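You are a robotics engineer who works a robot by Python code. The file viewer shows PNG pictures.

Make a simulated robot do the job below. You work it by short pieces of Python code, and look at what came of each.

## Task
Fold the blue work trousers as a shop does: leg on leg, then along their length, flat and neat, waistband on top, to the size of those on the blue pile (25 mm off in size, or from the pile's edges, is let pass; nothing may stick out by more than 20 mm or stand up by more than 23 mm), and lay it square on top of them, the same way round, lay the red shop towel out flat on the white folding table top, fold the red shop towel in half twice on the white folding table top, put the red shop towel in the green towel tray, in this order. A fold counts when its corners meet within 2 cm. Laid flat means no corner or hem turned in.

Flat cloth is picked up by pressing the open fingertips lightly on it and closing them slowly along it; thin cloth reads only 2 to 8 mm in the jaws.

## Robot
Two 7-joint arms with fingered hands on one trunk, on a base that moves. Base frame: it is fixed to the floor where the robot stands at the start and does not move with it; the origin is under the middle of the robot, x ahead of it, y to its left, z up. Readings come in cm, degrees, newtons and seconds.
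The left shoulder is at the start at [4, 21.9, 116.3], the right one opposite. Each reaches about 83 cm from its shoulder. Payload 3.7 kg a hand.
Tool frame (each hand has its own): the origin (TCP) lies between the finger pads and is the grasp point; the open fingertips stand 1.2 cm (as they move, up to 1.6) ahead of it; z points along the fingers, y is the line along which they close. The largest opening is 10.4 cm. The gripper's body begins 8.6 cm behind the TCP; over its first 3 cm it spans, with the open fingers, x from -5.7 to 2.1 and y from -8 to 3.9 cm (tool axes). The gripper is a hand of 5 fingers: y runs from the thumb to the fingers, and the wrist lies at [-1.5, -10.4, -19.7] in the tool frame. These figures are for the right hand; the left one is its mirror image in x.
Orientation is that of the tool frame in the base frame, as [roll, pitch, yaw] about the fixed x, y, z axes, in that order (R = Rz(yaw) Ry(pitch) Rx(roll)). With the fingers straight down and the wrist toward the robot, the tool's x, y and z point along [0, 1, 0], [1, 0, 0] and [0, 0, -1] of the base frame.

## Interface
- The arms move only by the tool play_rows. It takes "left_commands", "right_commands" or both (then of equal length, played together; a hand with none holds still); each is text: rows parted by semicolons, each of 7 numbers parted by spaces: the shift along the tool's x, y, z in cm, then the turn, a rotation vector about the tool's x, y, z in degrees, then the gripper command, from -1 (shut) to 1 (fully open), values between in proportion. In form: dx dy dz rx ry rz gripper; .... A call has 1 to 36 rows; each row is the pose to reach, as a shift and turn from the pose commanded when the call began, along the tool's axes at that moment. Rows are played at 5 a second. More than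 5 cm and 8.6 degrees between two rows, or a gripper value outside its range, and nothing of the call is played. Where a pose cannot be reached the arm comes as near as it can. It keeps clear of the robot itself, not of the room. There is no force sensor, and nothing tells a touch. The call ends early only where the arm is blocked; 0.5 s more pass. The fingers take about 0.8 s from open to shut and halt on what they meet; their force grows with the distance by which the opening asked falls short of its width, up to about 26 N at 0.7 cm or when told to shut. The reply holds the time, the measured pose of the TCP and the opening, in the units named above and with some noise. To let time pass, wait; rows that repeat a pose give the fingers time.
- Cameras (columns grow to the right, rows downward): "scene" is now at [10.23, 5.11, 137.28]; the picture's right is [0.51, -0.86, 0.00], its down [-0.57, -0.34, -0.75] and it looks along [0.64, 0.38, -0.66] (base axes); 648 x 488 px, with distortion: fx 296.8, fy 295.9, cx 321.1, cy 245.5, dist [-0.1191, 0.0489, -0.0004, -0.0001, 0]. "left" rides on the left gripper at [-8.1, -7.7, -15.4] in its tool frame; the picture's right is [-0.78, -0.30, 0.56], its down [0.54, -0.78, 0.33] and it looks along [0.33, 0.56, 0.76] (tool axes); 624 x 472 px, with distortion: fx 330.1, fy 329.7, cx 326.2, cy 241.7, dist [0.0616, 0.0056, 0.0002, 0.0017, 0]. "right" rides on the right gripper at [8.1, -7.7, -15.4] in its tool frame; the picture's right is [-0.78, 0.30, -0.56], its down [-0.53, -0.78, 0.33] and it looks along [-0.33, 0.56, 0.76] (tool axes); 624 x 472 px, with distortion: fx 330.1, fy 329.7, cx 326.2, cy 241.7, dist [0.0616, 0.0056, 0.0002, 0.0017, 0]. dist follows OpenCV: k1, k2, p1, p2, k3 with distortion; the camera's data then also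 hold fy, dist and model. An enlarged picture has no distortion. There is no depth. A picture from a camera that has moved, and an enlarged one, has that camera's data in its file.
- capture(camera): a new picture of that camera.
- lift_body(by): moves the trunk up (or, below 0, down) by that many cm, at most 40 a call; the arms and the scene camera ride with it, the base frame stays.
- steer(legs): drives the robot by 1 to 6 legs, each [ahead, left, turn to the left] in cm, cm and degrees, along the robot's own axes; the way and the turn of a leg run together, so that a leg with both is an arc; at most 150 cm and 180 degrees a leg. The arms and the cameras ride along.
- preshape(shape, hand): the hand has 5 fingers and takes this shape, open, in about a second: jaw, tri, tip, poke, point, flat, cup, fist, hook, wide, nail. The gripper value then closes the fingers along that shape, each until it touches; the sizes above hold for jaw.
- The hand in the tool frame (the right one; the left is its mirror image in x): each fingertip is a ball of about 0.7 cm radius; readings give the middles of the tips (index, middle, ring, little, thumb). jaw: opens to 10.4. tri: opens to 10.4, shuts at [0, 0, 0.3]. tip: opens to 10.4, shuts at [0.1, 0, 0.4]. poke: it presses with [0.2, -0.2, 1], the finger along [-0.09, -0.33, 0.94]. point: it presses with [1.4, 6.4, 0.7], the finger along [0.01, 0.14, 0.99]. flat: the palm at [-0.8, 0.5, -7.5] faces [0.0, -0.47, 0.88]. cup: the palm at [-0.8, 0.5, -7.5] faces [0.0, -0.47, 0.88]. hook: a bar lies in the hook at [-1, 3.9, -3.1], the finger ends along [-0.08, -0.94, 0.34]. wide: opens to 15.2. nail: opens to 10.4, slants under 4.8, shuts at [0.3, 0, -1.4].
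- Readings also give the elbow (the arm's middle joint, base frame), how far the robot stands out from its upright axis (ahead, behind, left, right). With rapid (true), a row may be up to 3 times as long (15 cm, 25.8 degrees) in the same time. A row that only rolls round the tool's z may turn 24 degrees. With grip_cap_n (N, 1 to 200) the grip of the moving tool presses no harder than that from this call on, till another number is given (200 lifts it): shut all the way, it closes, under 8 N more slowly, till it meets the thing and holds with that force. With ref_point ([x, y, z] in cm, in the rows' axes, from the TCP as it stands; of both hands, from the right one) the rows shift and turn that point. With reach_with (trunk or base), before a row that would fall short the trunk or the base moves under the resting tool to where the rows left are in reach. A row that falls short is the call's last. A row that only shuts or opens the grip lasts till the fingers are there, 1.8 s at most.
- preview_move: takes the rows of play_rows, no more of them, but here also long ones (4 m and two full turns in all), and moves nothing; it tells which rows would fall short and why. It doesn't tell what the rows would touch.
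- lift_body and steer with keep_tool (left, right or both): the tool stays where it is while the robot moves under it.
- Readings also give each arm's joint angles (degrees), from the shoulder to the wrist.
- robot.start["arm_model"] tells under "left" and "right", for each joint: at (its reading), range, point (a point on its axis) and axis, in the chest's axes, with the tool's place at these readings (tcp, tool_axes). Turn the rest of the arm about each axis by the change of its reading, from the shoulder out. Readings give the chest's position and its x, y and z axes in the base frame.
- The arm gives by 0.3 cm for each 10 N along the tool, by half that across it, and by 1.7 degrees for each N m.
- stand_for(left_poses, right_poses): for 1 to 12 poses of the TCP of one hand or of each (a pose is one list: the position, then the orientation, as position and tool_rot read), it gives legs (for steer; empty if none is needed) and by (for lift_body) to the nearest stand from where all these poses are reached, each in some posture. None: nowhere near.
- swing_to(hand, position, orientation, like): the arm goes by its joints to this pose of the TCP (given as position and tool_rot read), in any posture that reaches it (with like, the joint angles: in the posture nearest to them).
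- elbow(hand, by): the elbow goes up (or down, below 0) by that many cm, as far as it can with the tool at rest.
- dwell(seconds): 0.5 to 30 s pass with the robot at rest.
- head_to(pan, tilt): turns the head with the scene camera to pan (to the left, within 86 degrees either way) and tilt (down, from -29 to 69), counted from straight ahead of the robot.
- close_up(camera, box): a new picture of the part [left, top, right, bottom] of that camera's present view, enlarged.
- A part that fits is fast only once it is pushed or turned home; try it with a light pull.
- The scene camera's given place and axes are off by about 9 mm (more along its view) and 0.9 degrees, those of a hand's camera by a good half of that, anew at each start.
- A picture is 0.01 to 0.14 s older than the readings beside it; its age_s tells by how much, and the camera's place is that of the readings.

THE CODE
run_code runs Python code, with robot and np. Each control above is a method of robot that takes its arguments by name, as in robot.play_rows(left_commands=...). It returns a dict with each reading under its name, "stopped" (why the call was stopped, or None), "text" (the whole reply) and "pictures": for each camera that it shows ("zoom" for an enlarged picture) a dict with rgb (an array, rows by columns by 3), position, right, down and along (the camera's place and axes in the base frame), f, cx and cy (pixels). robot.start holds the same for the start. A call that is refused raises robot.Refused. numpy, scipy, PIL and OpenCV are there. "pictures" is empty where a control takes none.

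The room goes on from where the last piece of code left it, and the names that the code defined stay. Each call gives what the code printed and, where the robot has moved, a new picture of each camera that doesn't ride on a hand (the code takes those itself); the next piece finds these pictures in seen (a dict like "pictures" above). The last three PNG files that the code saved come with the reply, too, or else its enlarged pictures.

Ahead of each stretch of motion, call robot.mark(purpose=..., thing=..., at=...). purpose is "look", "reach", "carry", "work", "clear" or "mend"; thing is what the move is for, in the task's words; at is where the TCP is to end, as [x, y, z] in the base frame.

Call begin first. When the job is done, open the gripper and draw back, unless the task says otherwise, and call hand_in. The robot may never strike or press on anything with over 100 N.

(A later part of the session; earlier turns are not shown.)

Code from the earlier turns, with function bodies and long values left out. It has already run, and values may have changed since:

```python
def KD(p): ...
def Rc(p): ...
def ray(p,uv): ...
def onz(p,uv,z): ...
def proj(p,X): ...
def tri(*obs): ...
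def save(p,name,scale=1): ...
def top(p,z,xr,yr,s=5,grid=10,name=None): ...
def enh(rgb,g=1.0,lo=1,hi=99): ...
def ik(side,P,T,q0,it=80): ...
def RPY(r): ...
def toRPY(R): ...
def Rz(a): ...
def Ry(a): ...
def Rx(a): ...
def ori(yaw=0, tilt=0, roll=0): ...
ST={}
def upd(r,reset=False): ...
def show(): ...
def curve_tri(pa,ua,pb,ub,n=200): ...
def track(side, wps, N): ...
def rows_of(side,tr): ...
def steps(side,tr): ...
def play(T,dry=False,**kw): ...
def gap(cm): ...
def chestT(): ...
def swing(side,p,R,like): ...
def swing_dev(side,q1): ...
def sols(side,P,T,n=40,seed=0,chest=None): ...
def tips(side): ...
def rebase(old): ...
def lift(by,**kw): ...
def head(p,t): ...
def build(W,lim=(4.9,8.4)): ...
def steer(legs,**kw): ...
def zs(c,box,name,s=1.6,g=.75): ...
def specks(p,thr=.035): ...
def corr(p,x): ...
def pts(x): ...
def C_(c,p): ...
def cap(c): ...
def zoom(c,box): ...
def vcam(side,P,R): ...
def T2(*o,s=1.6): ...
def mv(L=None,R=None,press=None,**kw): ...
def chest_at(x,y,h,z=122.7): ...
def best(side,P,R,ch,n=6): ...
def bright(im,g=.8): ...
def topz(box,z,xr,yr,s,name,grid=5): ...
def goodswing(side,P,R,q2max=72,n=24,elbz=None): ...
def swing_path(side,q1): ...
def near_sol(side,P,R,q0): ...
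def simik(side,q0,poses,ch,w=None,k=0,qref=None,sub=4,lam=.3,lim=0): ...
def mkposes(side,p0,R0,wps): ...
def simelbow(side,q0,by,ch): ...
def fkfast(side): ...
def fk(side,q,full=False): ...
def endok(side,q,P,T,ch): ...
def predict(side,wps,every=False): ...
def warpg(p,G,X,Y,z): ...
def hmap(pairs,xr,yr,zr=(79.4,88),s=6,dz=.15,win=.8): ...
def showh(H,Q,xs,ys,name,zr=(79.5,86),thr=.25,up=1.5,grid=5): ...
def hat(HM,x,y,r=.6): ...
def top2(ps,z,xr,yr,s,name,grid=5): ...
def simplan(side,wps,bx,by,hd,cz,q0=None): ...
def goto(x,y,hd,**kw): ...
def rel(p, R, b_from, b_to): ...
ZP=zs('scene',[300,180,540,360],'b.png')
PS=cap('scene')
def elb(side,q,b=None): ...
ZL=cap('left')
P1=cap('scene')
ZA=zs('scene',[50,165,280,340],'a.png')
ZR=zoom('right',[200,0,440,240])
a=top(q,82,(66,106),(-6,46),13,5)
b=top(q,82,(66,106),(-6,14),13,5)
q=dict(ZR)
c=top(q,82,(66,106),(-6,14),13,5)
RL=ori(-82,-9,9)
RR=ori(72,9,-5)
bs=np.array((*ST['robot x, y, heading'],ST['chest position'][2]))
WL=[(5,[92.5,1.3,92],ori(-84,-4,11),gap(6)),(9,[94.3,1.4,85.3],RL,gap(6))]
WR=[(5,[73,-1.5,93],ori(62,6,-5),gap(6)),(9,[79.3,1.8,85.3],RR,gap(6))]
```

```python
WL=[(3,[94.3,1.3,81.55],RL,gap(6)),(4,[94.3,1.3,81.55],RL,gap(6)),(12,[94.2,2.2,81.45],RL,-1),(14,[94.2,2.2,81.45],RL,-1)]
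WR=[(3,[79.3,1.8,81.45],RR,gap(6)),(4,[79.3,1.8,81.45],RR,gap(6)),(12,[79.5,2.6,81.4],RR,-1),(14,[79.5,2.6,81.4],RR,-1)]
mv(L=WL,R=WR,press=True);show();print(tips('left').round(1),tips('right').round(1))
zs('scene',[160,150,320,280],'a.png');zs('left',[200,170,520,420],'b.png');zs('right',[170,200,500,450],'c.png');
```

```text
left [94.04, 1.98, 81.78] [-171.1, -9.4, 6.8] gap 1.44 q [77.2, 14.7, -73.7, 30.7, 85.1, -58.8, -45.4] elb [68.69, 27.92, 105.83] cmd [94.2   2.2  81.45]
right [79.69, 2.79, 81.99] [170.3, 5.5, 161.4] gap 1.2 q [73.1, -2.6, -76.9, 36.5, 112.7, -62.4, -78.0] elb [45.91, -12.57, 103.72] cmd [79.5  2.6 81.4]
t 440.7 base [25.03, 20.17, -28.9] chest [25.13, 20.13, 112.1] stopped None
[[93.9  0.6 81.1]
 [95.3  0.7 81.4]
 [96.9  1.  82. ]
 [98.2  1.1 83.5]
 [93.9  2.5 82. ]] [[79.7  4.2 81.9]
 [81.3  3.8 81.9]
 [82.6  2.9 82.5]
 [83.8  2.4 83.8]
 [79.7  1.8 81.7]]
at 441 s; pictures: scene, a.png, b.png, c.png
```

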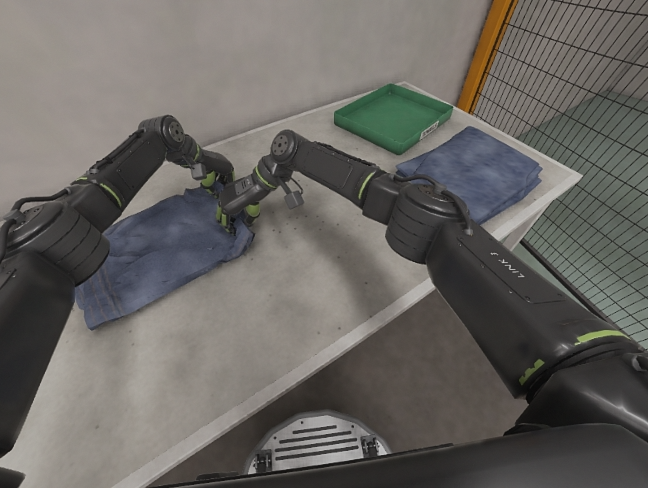

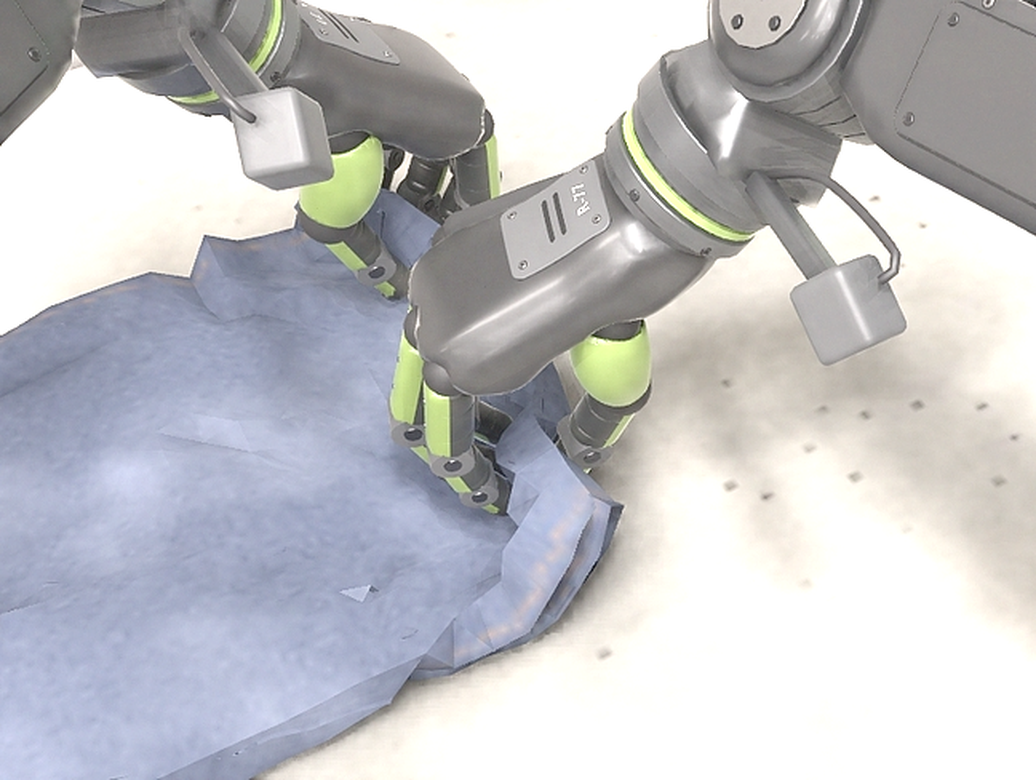

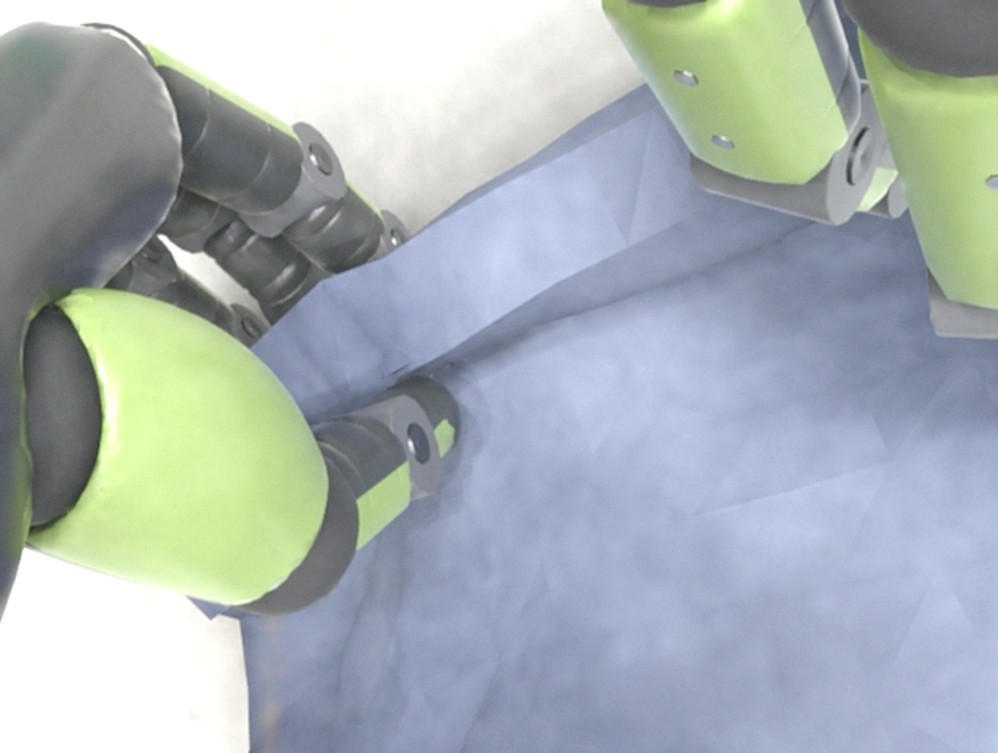

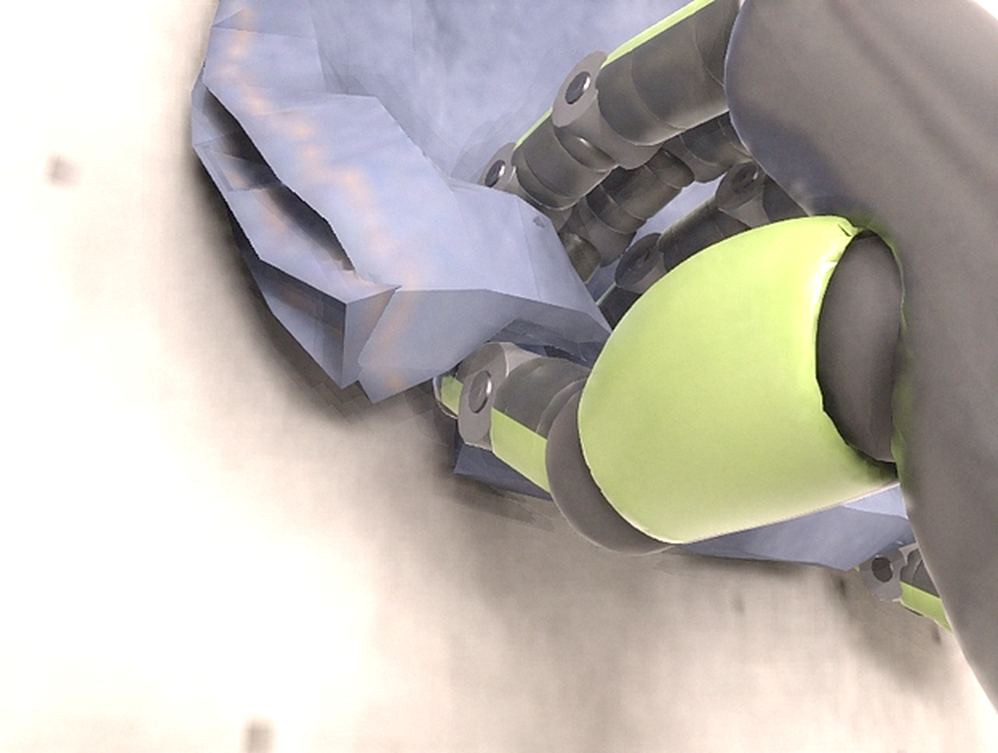

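```python
robot.mark(purpose='carry',thing='blue work trousers',at=[68.5,-71.5,87])
GL=np.array([94.1,2.0,0]);GR_=np.array([79.6,2.7,0])
RL2=ori(-82,-13,9);RR2=ori(72,18,-5)
def both(wps,Rl=None,Rr=None):
    return [(r,GL+d,RL2 if Rl is None else Rl,-1) for r,d in wps],[(r,GR_+d,RR2 if Rr is None else Rr,-1) for r,d in wps]
WL,WR=both([(3,[-.5,-1,84]),(7,[-4.5,-5,84.8]),(15,[-15,-15,85])])
for s,W in(('left',WL),('right',WR)): print(simplan(s,W,*bs)[:3])
mv(L=WL,R=WR);show()
ZA=zs('scene',[90,160,390,385],'a.png');q=dict(ZA);q['rgb']=bright(ZA['rgb']);top(q,82,(50,100),(-25,35),13,5,'b.png');save(cap('right'),'c.png',1.6)
```

```text
(0.0, array([ 89.,  22.,  65.,  19.,  79.,  51., 124.]), array([ 81.,  -1., -82.,  41.,  75., -64., -14.]))
(0.0, array([97., 21., 71., 35., 43., 48., 92.]), array([ 64.,  38., -69.,  77., 121., -67., -78.]))
left [79.01, -13.26, 85.11] [-166.8, -9.2, 6.2] gap 0.44 q [81.8, -1.9, -83.3, 40.5, 75.9, -62.8, -13.6] elb [64.99, 19.63, 108.2] cmd [ 79.1 -13.   85. ]
right [64.44, -12.26, 85.06] [161.7, 5.0, 160.7] gap 0.64 q [64.7, 38.3, -69.9, 76.5, 122.2, -66.1, -79.8] elb [30.02, -28.28, 101.82] cmd [ 64.6 -12.3  85. ]
t 445.0 base [25.03, 20.17, -28.9] chest [25.19, 19.84, 112.42] stopped None
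at 445 s; pictures: scene, a.png, b.png, c.png
```

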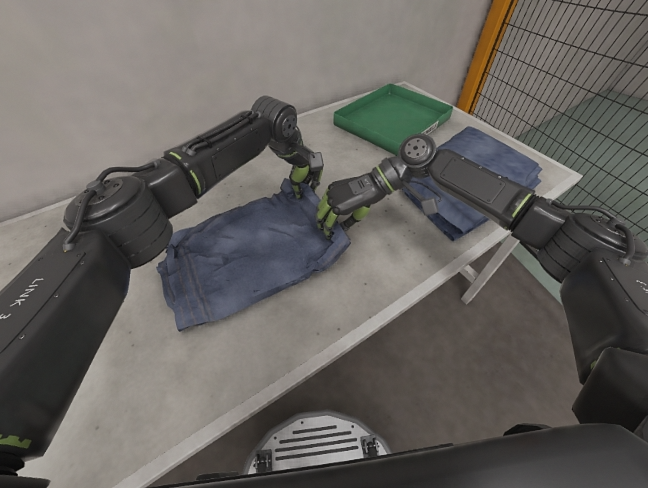

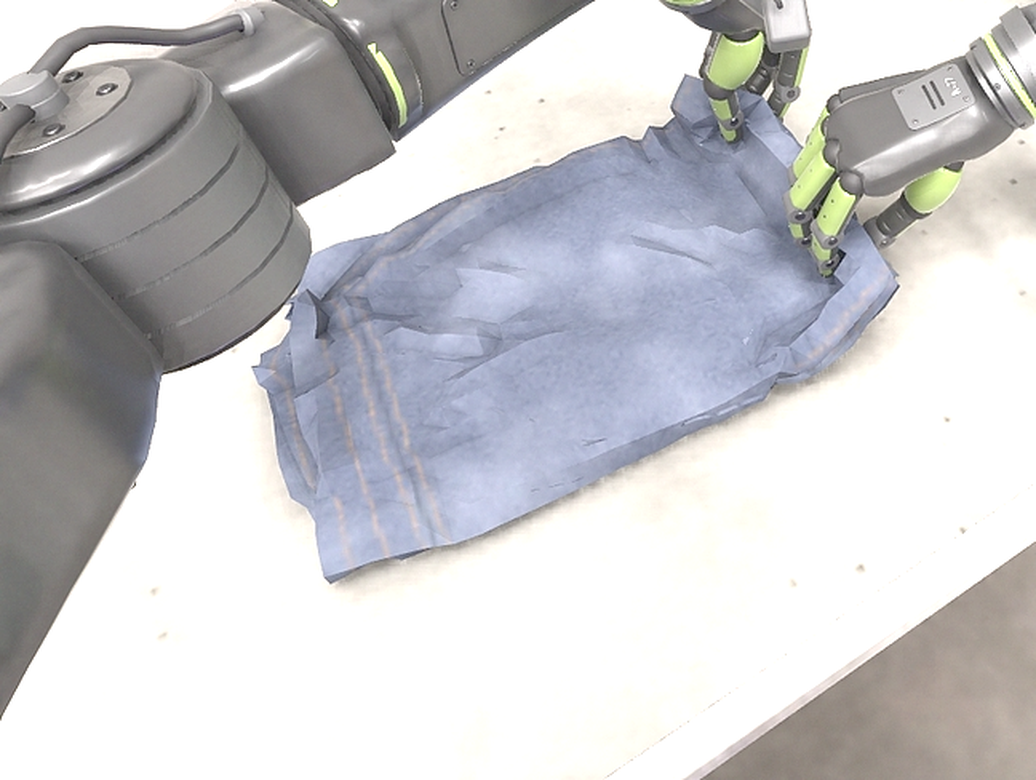

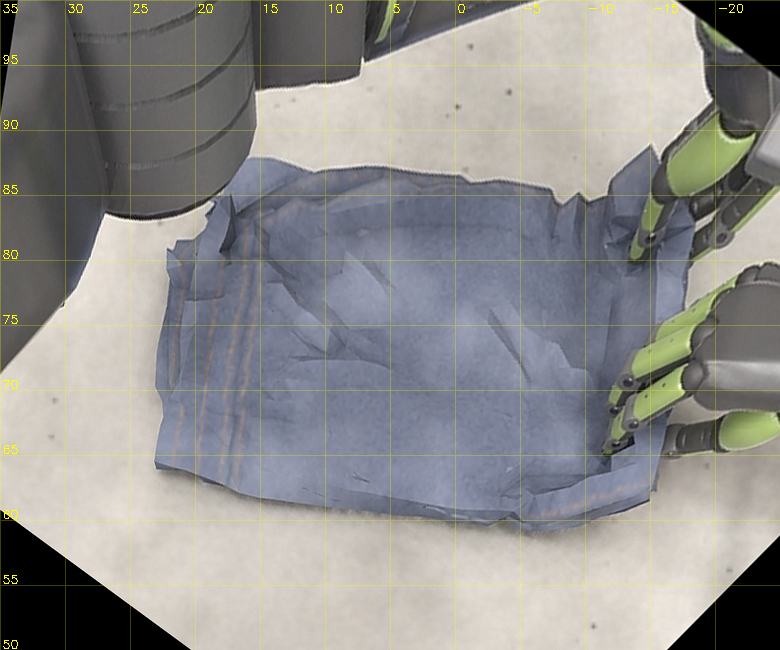

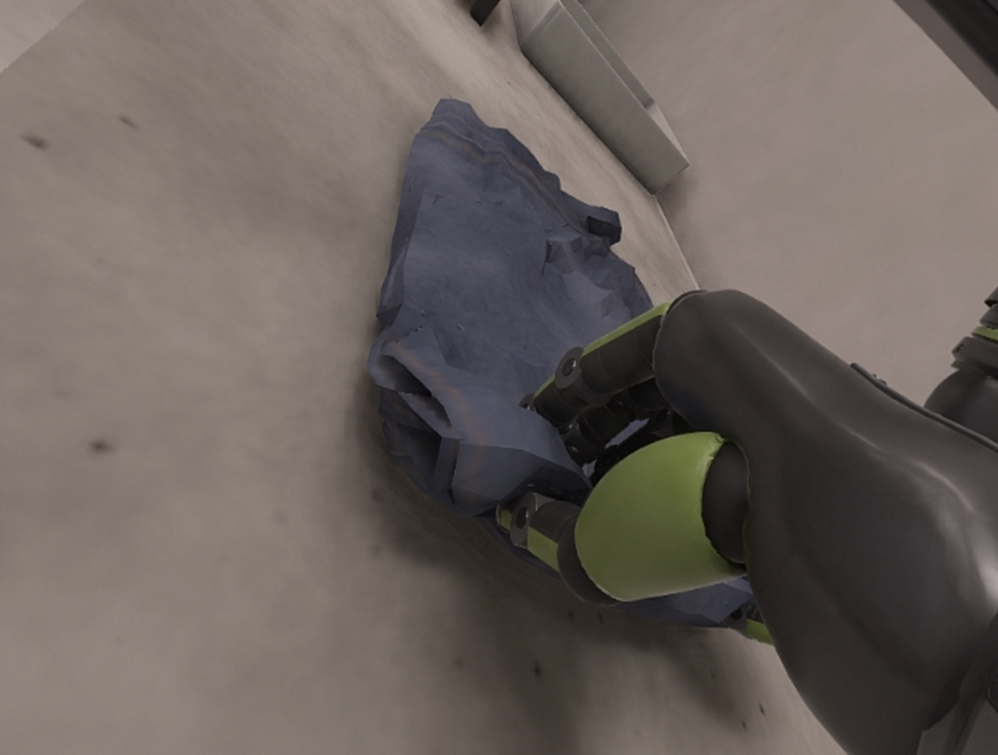

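```python
WL,WR=both([(5,[-18,-17.5,89])])
mv(L=WL,R=WR)
h=ST['robot x, y, heading'][2]
def leg(d): 
    v=Rz(-ST['robot x, y, heading'][2])@[d[0],d[1],0];return [round(v[0],2),round(v[1],2),0]
steer([leg([-8.5,-17]),leg([0,-18])]);show()
ZA=zs('scene',[90,140,450,410],'a.png');q=dict(ZA);q['rgb']=bright(ZA['rgb']);top(q,83,(40,90),(-80,0),12,5,'b.png');save(cap('right'),'c.png',1.6)
```

```text
left [67.24, -50.68, 88.93] [-166.8, -8.4, 6.0] gap 0.4 q [85.6, -4.5, -83.1, 42.2, 77.0, -66.7, -9.3] elb [55.31, -17.21, 110.56] cmd [ 67.23 -50.84  89.05]
right [52.84, -50.06, 88.95] [162.0, 4.8, 160.0] gap 0.56 q [68.6, 45.2, -70.2, 82.1, 125.6, -68.5, -77.3] elb [18.31, -65.44, 104.07] cmd [ 52.82 -49.98  89.1 ]
t 449.9 base [16.32, -14.96, -29.5] chest [16.36, -15.19, 112.3] stopped None
at 450 s; pictures: scene, a.png, b.png, c.png
```

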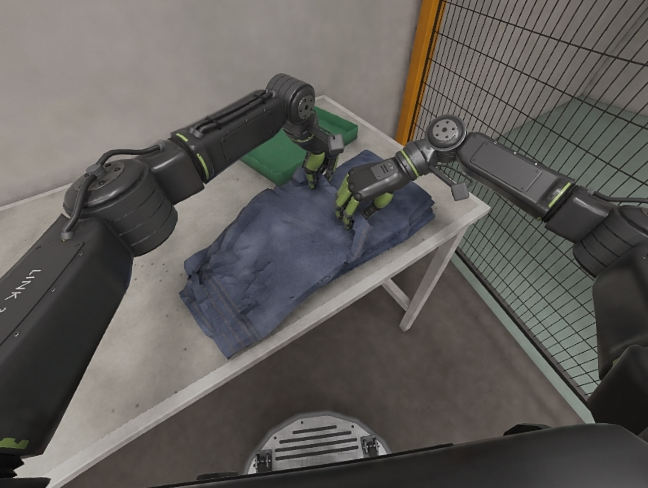

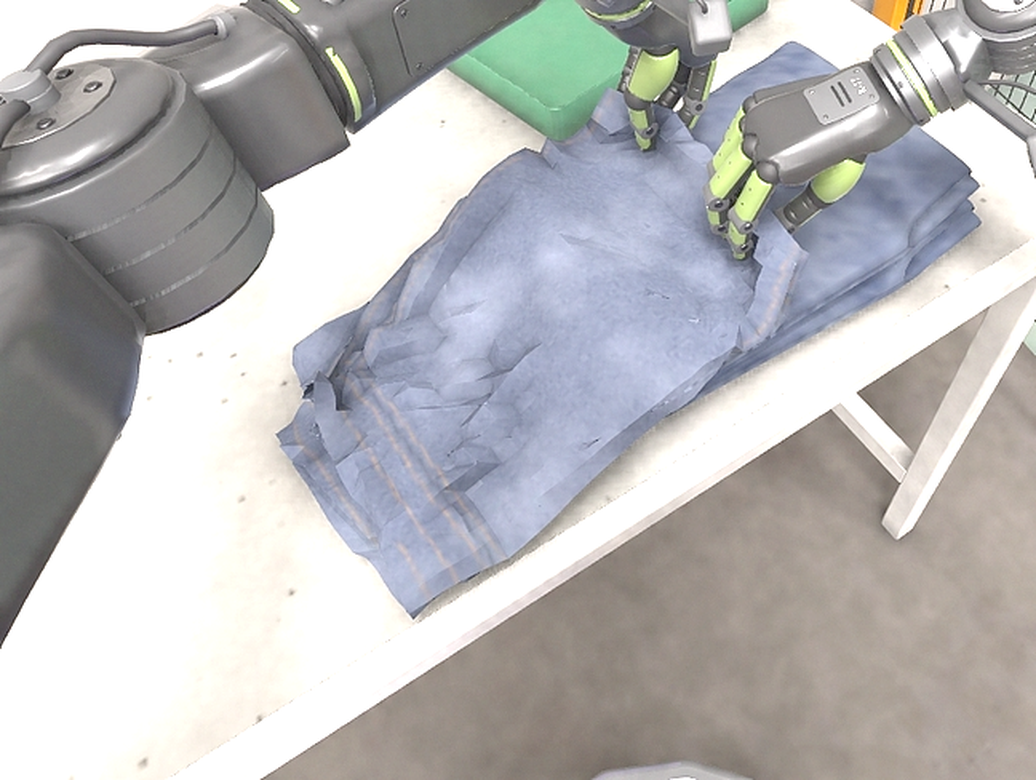

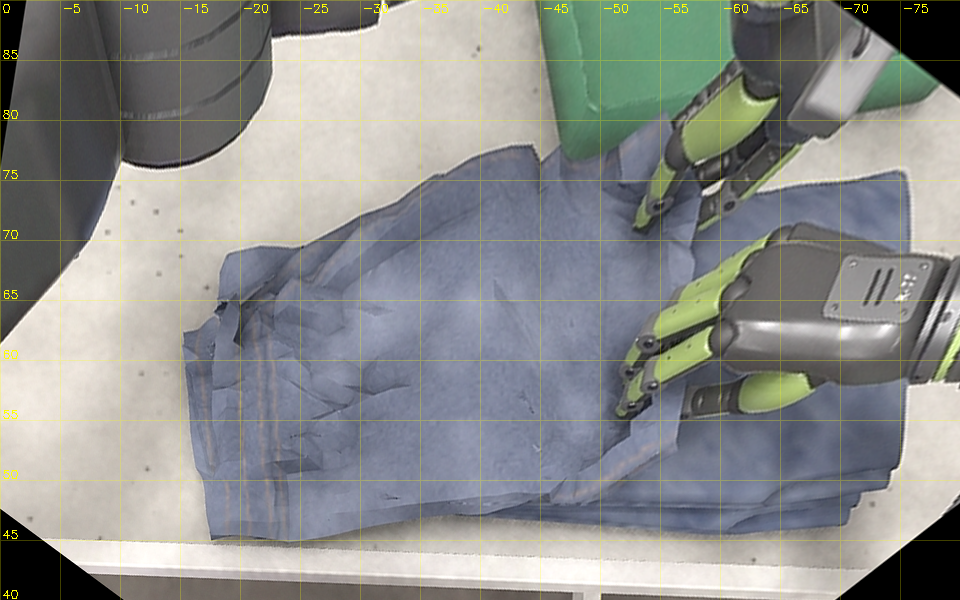

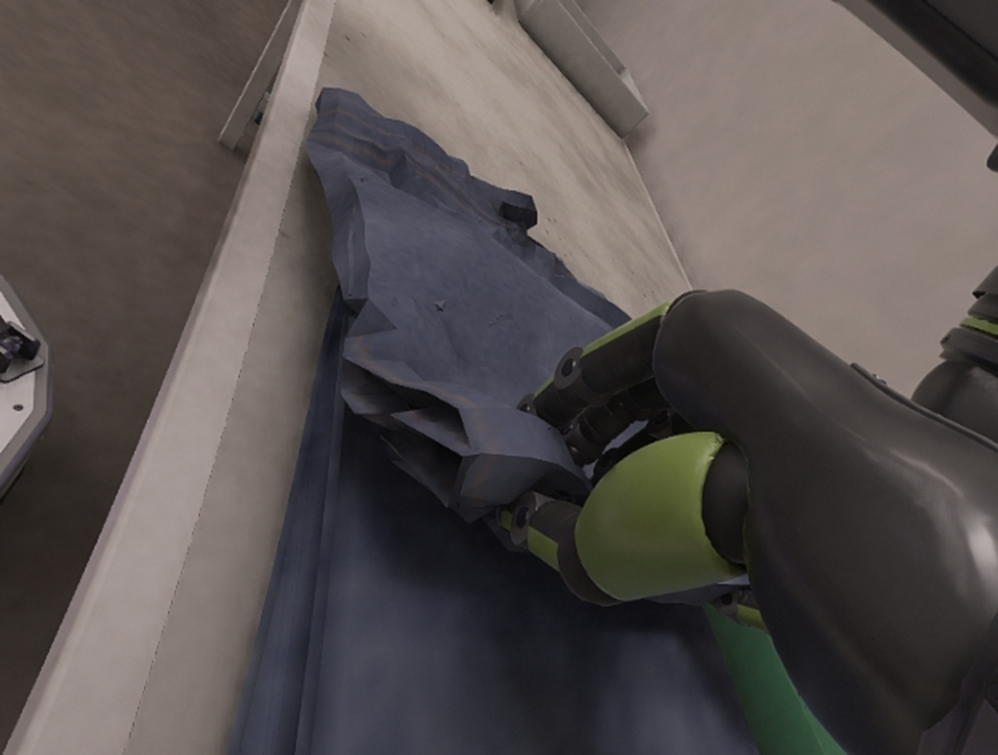

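```python
steer([leg([1.0,-18.5])]);show()
ZA=zs('scene',[150,160,420,365],'a.png');q=dict(ZA);q['rgb']=bright(ZA['rgb']);top(q,85,(40,84),(-82,-24),15,5,'b.png');save(cap('right'),'c.png',1.6)
```

```text
left [68.23, -69.08, 88.89] [-166.9, -8.5, 6.0] gap 0.39 q [85.6, -4.4, -83.1, 42.3, 77.0, -66.7, -9.3] elb [56.46, -35.4, 110.31] cmd [ 68.22 -69.24  89.01]
right [53.92, -68.5, 89.09] [162.0, 4.8, 160.0] gap 0.56 q [68.6, 45.2, -70.2, 82.1, 125.6, -68.5, -77.3] elb [19.02, -83.84, 104.34] cmd [ 53.9  -68.42  89.24]
t 452.0 base [17.21, -33.51, -29.3] chest [17.2, -33.64, 112.28] stopped None
at 452 s; pictures: scene, a.png, b.png, c.png
```

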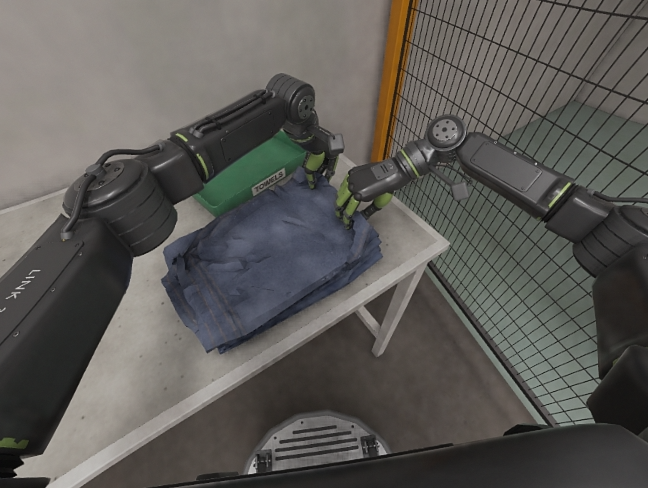

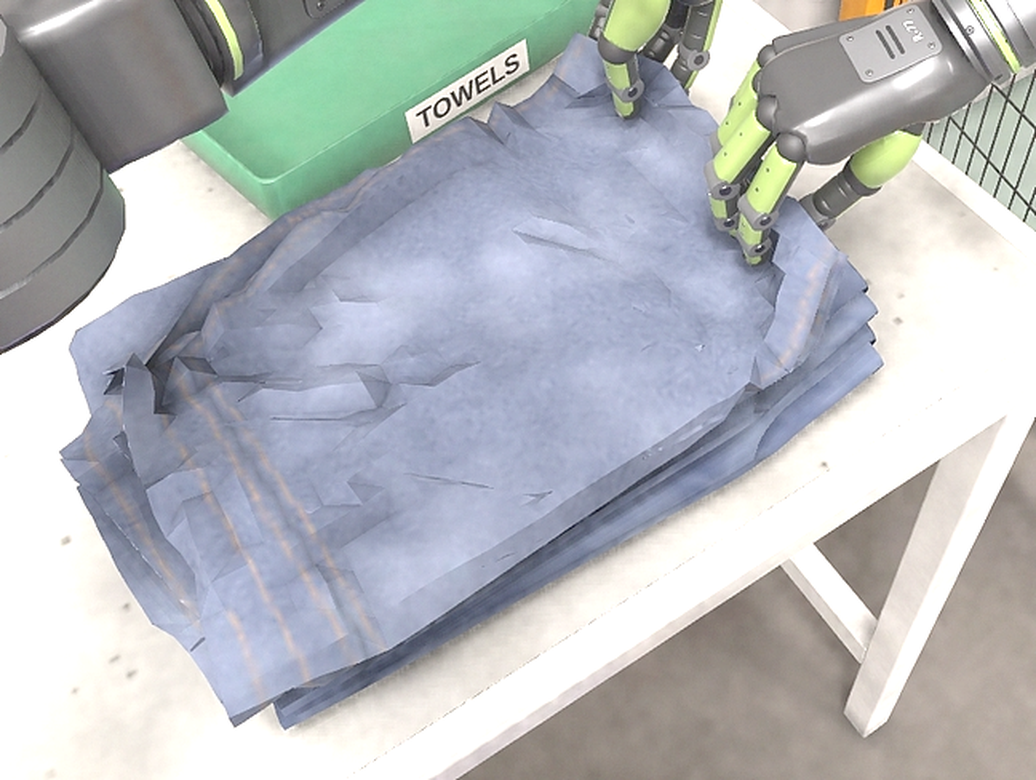

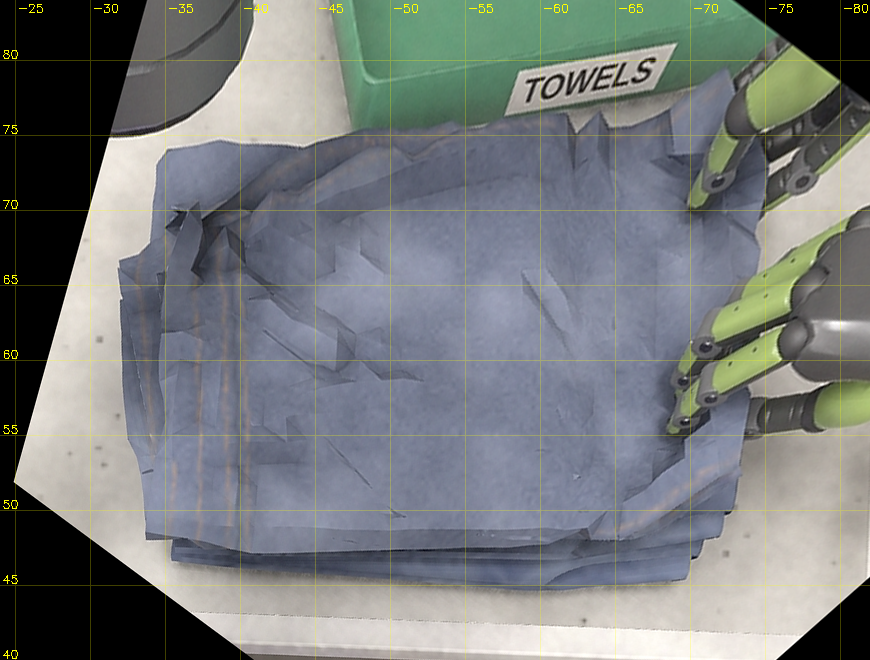

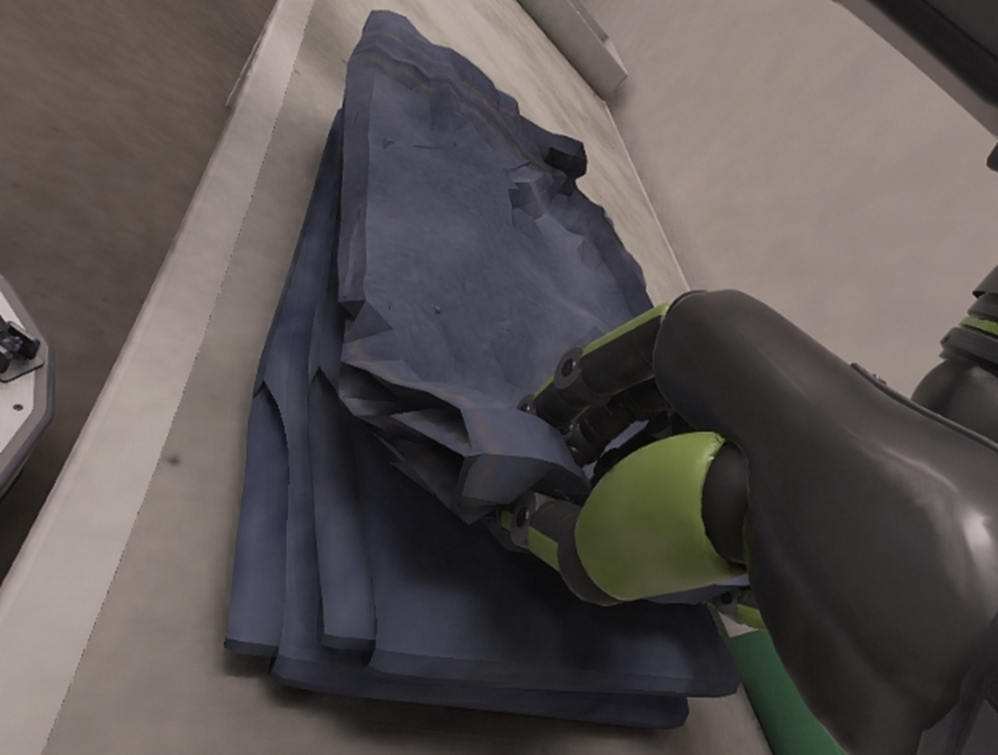

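```python
Rl=RPY(ST['left_tool_rot']);Rr=RPY(ST['right_tool_rot'])
robot.mark(purpose='carry',thing='blue work trousers',at=[68.3,-71.8,86.2])
mv(L=[(3,[68.3,-71.2,88],Rl,-1),(6,[68.3,-71.8,86.2],Rl,-1)],R=[(3,[54,-70.6,88],Rr,-1),(6,[54,-71.2,86.2],Rr,-1)]);show()
ZA=zs('scene',[150,160,420,365],'a.png');q=dict(ZA);q['rgb']=bright(ZA['rgb']);top(q,85,(40,84),(-82,-24),15,5,'b.png');save(cap('right'),'c.png',1.6)
```

```text
left [68.14, -71.42, 87.34] [-166.7, -8.6, 5.8] gap 0.38 q [84.8, -18.2, -80.4, 16.4, 78.7, -63.4, -22.5] elb [51.34, -41.0, 109.85] cmd [ 68.3 -71.8  86.2]
right [53.81, -70.67, 87.28] [161.1, 5.5, 160.1] gap 0.58 q [66.3, 43.9, -68.6, 74.3, 126.9, -72.1, -84.3] elb [19.3, -83.53, 103.63] cmd [ 54.  -71.2  86.2]
t 453.5 base [17.2, -33.49, -29.3] chest [16.88, -33.2, 112.16] stopped None
at 455 s; pictures: scene, a.png, b.png, c.png
```

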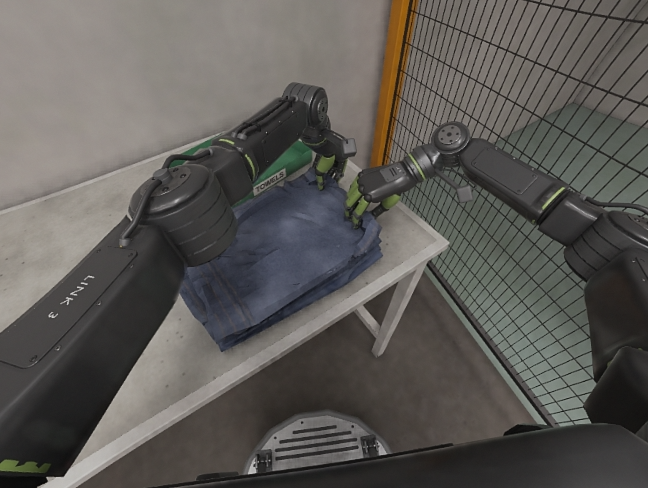

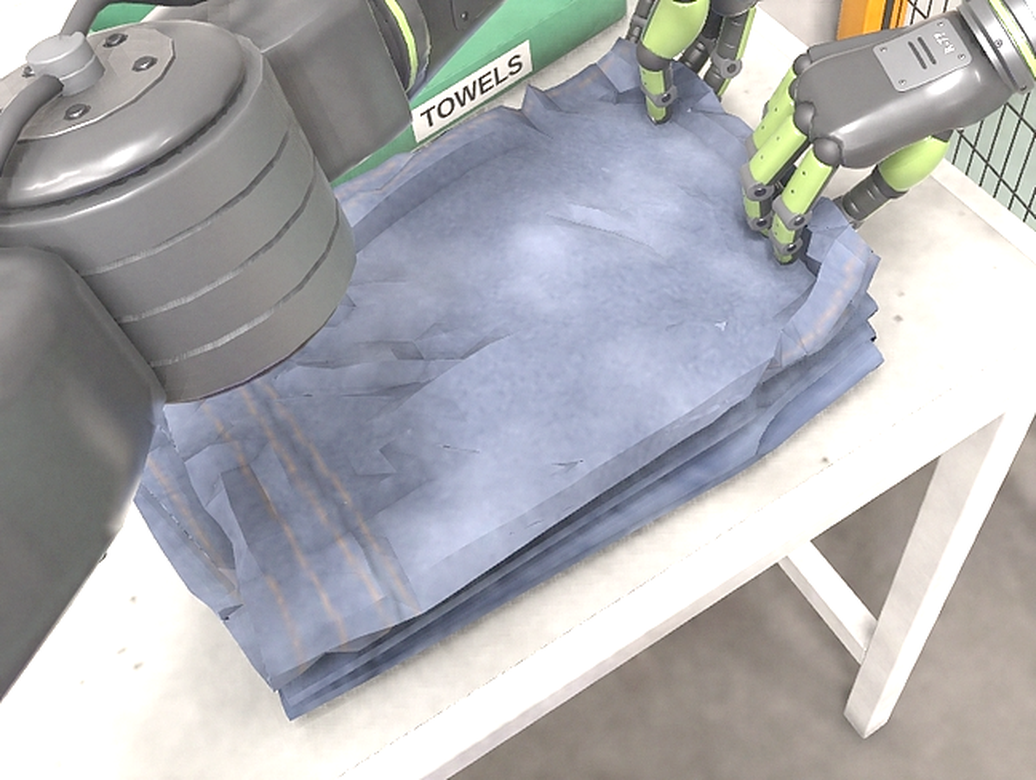

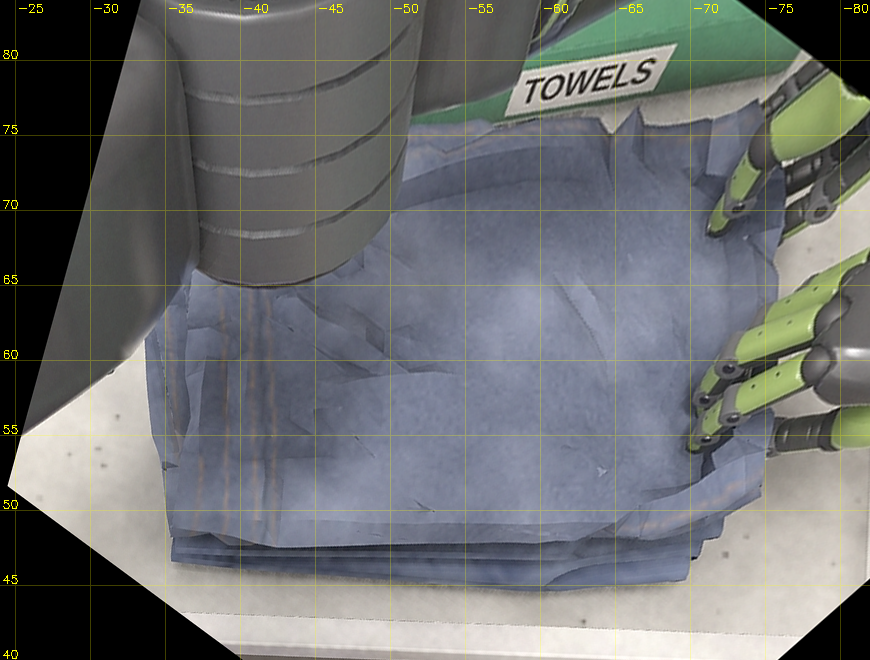

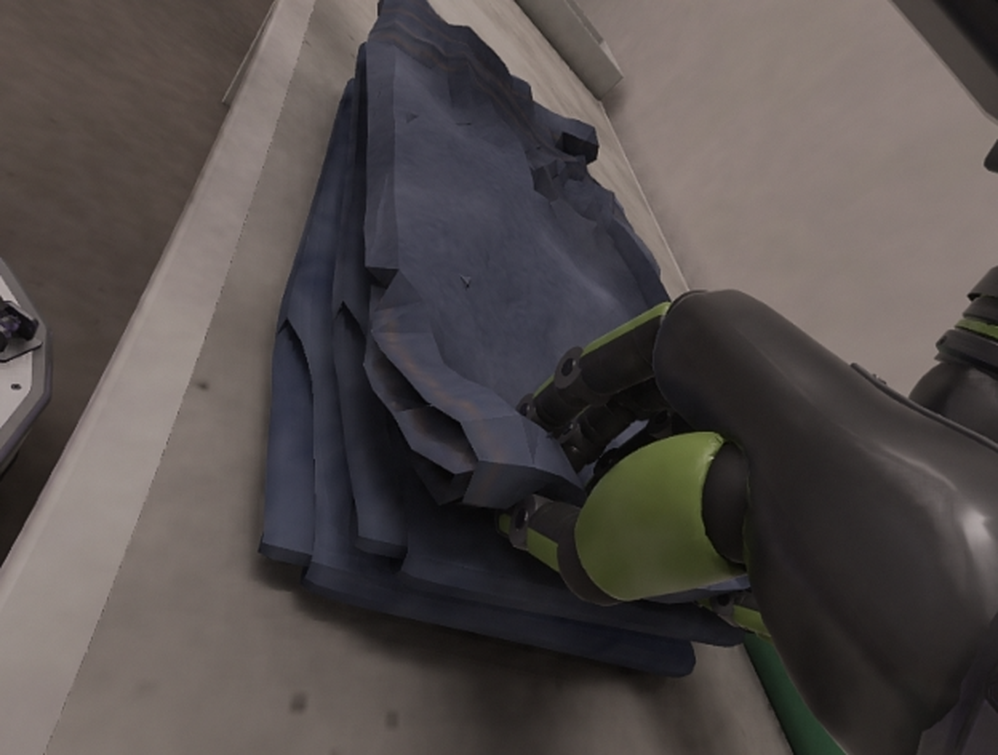

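```python
PR2=cap('right')
# pile corners from the earlier clear view (ZP) and the views from the later stands
print('waist near top',T2((ZP,205,738),(P1,452*1.6,236*1.6)))
save(P1['rgb'][110:260,380:560],'a.png',5.5)
zz=zs('right',[140,270,460,440],'b.png')
save(bright(ZP['rgb']),'c.png',1.6)
```

```text
waist near top (array([ 49.6, -36.4,  79.6]), [0.38, 0.38])
at 455 s; pictures: a.png, b.png, c.png
```

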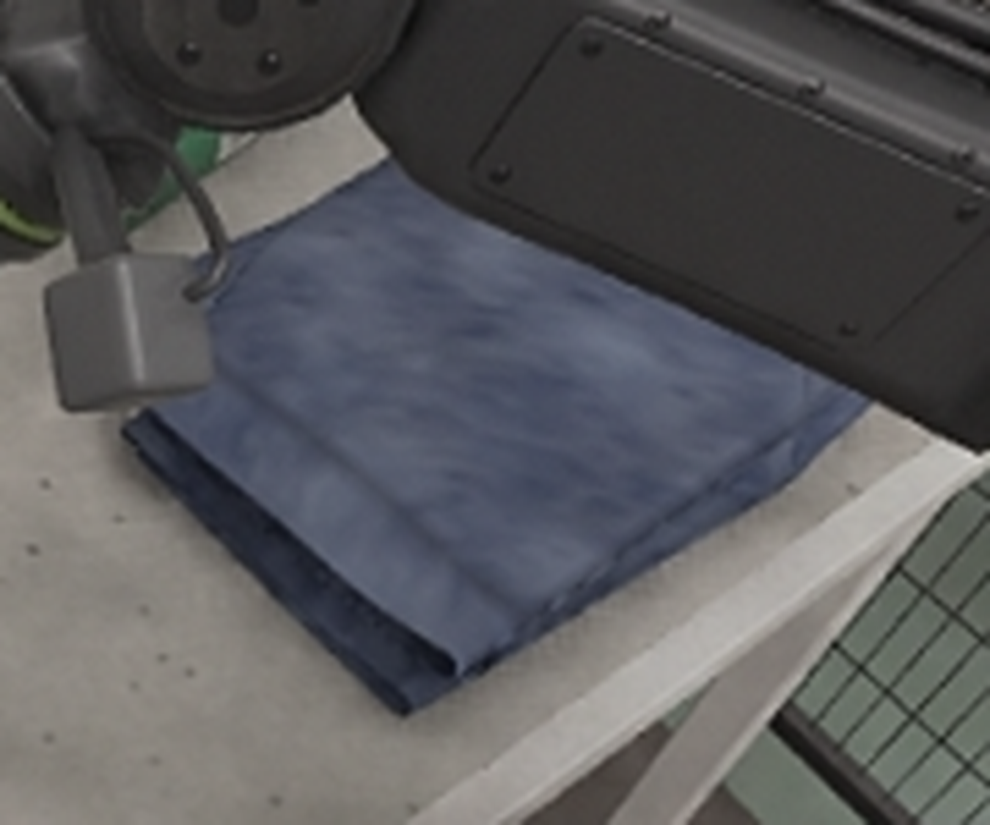

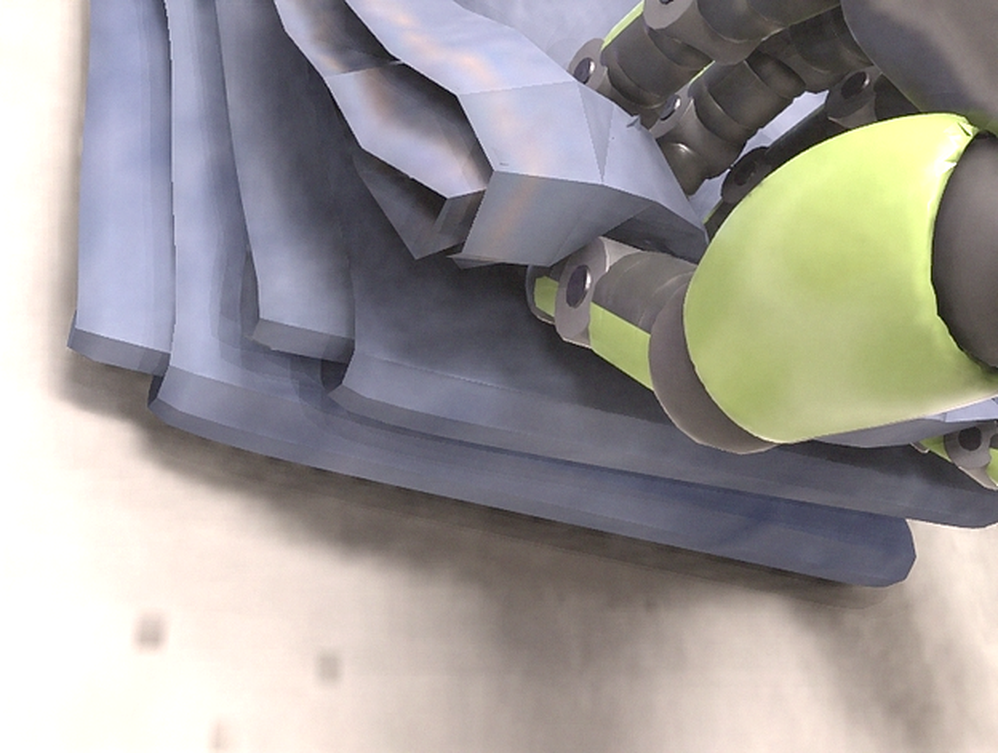

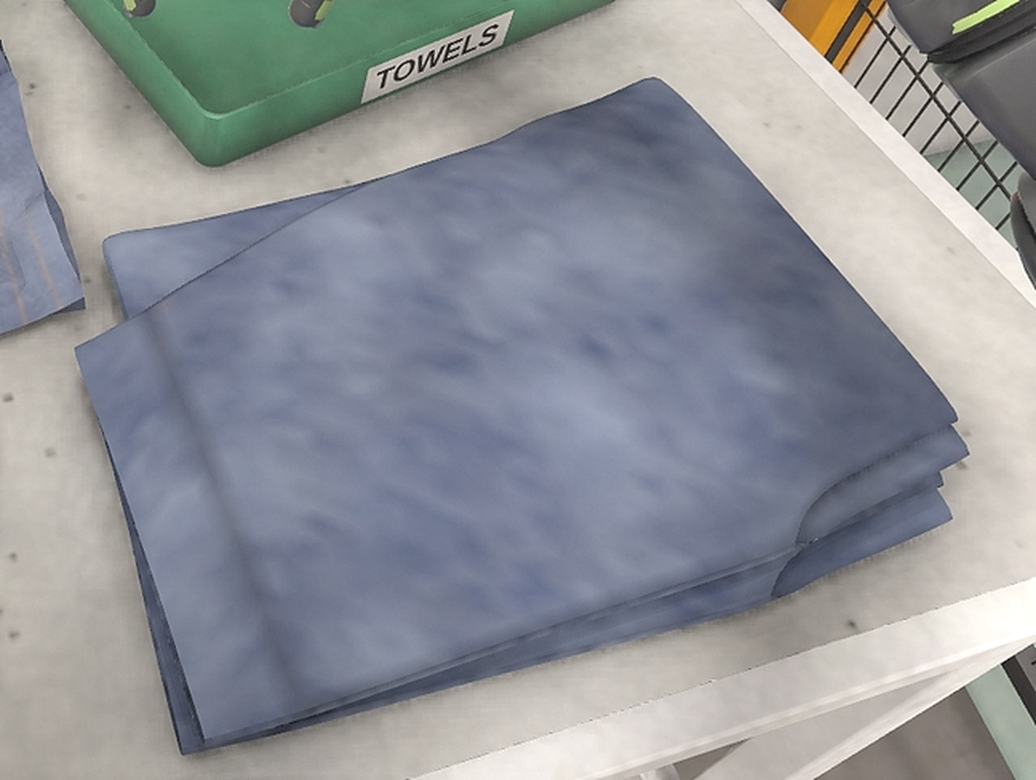

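```python
def p1(u,v): return (380+u/5.5)*1.6,(110+v/5.5)*1.6
print('waist near, top pair',T2((ZP,205,738),(P1,*p1(458,660))))
print('waist near, lower pair',T2((ZP,183,754),(P1,*p1(405,712))))
print('right near A (top pair outer)',T2((ZP,957,419),(zz,330,397)))
print('right near B (top pair inner)',T2((ZP,969,455),(zz,254,338)))
print('right near C (lower outer)',T2((ZP,943,484),(zz,150,405)))
print('right near D (lower inner)',T2((ZP,952,518),(zz,68,346)))
print('right far top',T2((ZP,660,79),(PR2,745,635)))
for z in (83,84,85):
    print(z,[np.round(onz(ZP,(u/1.6,v/1.6),z),1).tolist() for u,v in((205,738),(76,348),(105,240),(660,79),(957,419))])
print(tips('left').round(1),tips('right').round(1))
```

```text
waist near, top pair (array([ 48.1, -35.6,  84.1]), [0.03, 0.03])
waist near, lower pair (array([ 48.8, -35.1,  80.4]), [0.07, 0.07])
right near A (top pair outer) (array([ 50.3, -73.5,  84.1]), [0.02, 0.02])
right near B (top pair inner) (array([ 48.8, -72.7,  84.1]), [0.16, 0.16])
right near C (lower outer) (array([ 48.6, -72.9,  81.4]), [0.08, 0.08])
right near D (lower inner) (array([ 47.1, -72.1,  81.4]), [0.12, 0.12])
right far top (array([ 73.9, -73.9,  84.5]), [0.03, 0.03])
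83 [[48.4, -35.8, 83.0], [67.9, -36.8, 83.0], [74.0, -40.4, 83.0], [75.0, -75.3, 83.0], [50.7, -74.6, 83.0]]
84 [[48.1, -35.6, 84.0], [67.2, -36.6, 84.0], [73.2, -40.1, 84.0], [74.2, -74.3, 84.0], [50.4, -73.6, 84.0]]
85 [[47.8, -35.4, 85.0], [66.5, -36.4, 85.0], [72.4, -39.9, 85.0], [73.4, -73.3, 85.0], [50.0, -72.6, 85.0]]
[[ 66.9 -72.6  86.3]
 [ 69.4 -72.3  86.8]
 [ 71.  -71.8  87.5]
 [ 72.3 -71.7  89. ]
 [ 67.6 -70.6  87.2]] [[ 53.4 -69.2  87.2]
 [ 55.5 -69.7  87.3]
 [ 56.5 -71.1  87.8]
 [ 57.7 -71.8  89. ]
 [ 53.6 -71.5  86.7]]
at 455 s; pictures: none, as the robot has not moved
```

```python
bs=np.array((*ST['robot x, y, heading'],ST['chest position'][2]))
RL3=ori(-83,-5,10)
WL=[(2,[68.2,-71.5,88.3],ori(-83,-10,9),-1),(5,[68.3,-72.9,88.2],RL3,-1),(6,[68.3,-72.9,87.7],RL3,-1)]
WR=[(2,[53.9,-70.8,88.3],Rr,-1),(5,[54,-72.3,88.2],Rr,-1),(6,[54,-72.3,87.7],Rr,-1)]
print(simplan('left',WL+[(12,[68.3,-77,88.5],ori(-83,8,12),0)],*bs)[:3])
mv(L=WL,R=WR);show()
ZA=zs('scene',[150,160,420,365],'a.png');q=dict(ZA);q['rgb']=bright(ZA['rgb']);top(q,85.5,(40,84),(-82,-24),15,5,'b.png');save(cap('left'),'c.png',1.6)
```

```text
(0.0, array([ 85.,  10.,  65.,  26.,  87.,  51., 155.]), array([ 80.,  -5., -82.,  44.,  68., -43.,  -4.]))
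left [68.49, -72.85, 87.4] [-174.9, -9.8, 6.5] gap 0.35 q [82.5, -9.2, -81.0, 34.5, 74.7, -56.5, -13.2] elb [54.76, -37.26, 108.6] cmd [ 68.3 -72.9  87.7]
right [54.19, -72.58, 87.51] [162.1, 4.7, 159.9] gap 0.58 q [67.3, 43.0, -68.2, 70.5, 126.4, -75.0, -85.0] elb [20.17, -83.58, 103.94] cmd [ 54.  -72.3  87.7]
t 456.1 base [17.2, -33.5, -29.3] chest [16.97, -33.16, 112.27] stopped None
at 456 s; pictures: scene, a.png, b.png, c.png
```

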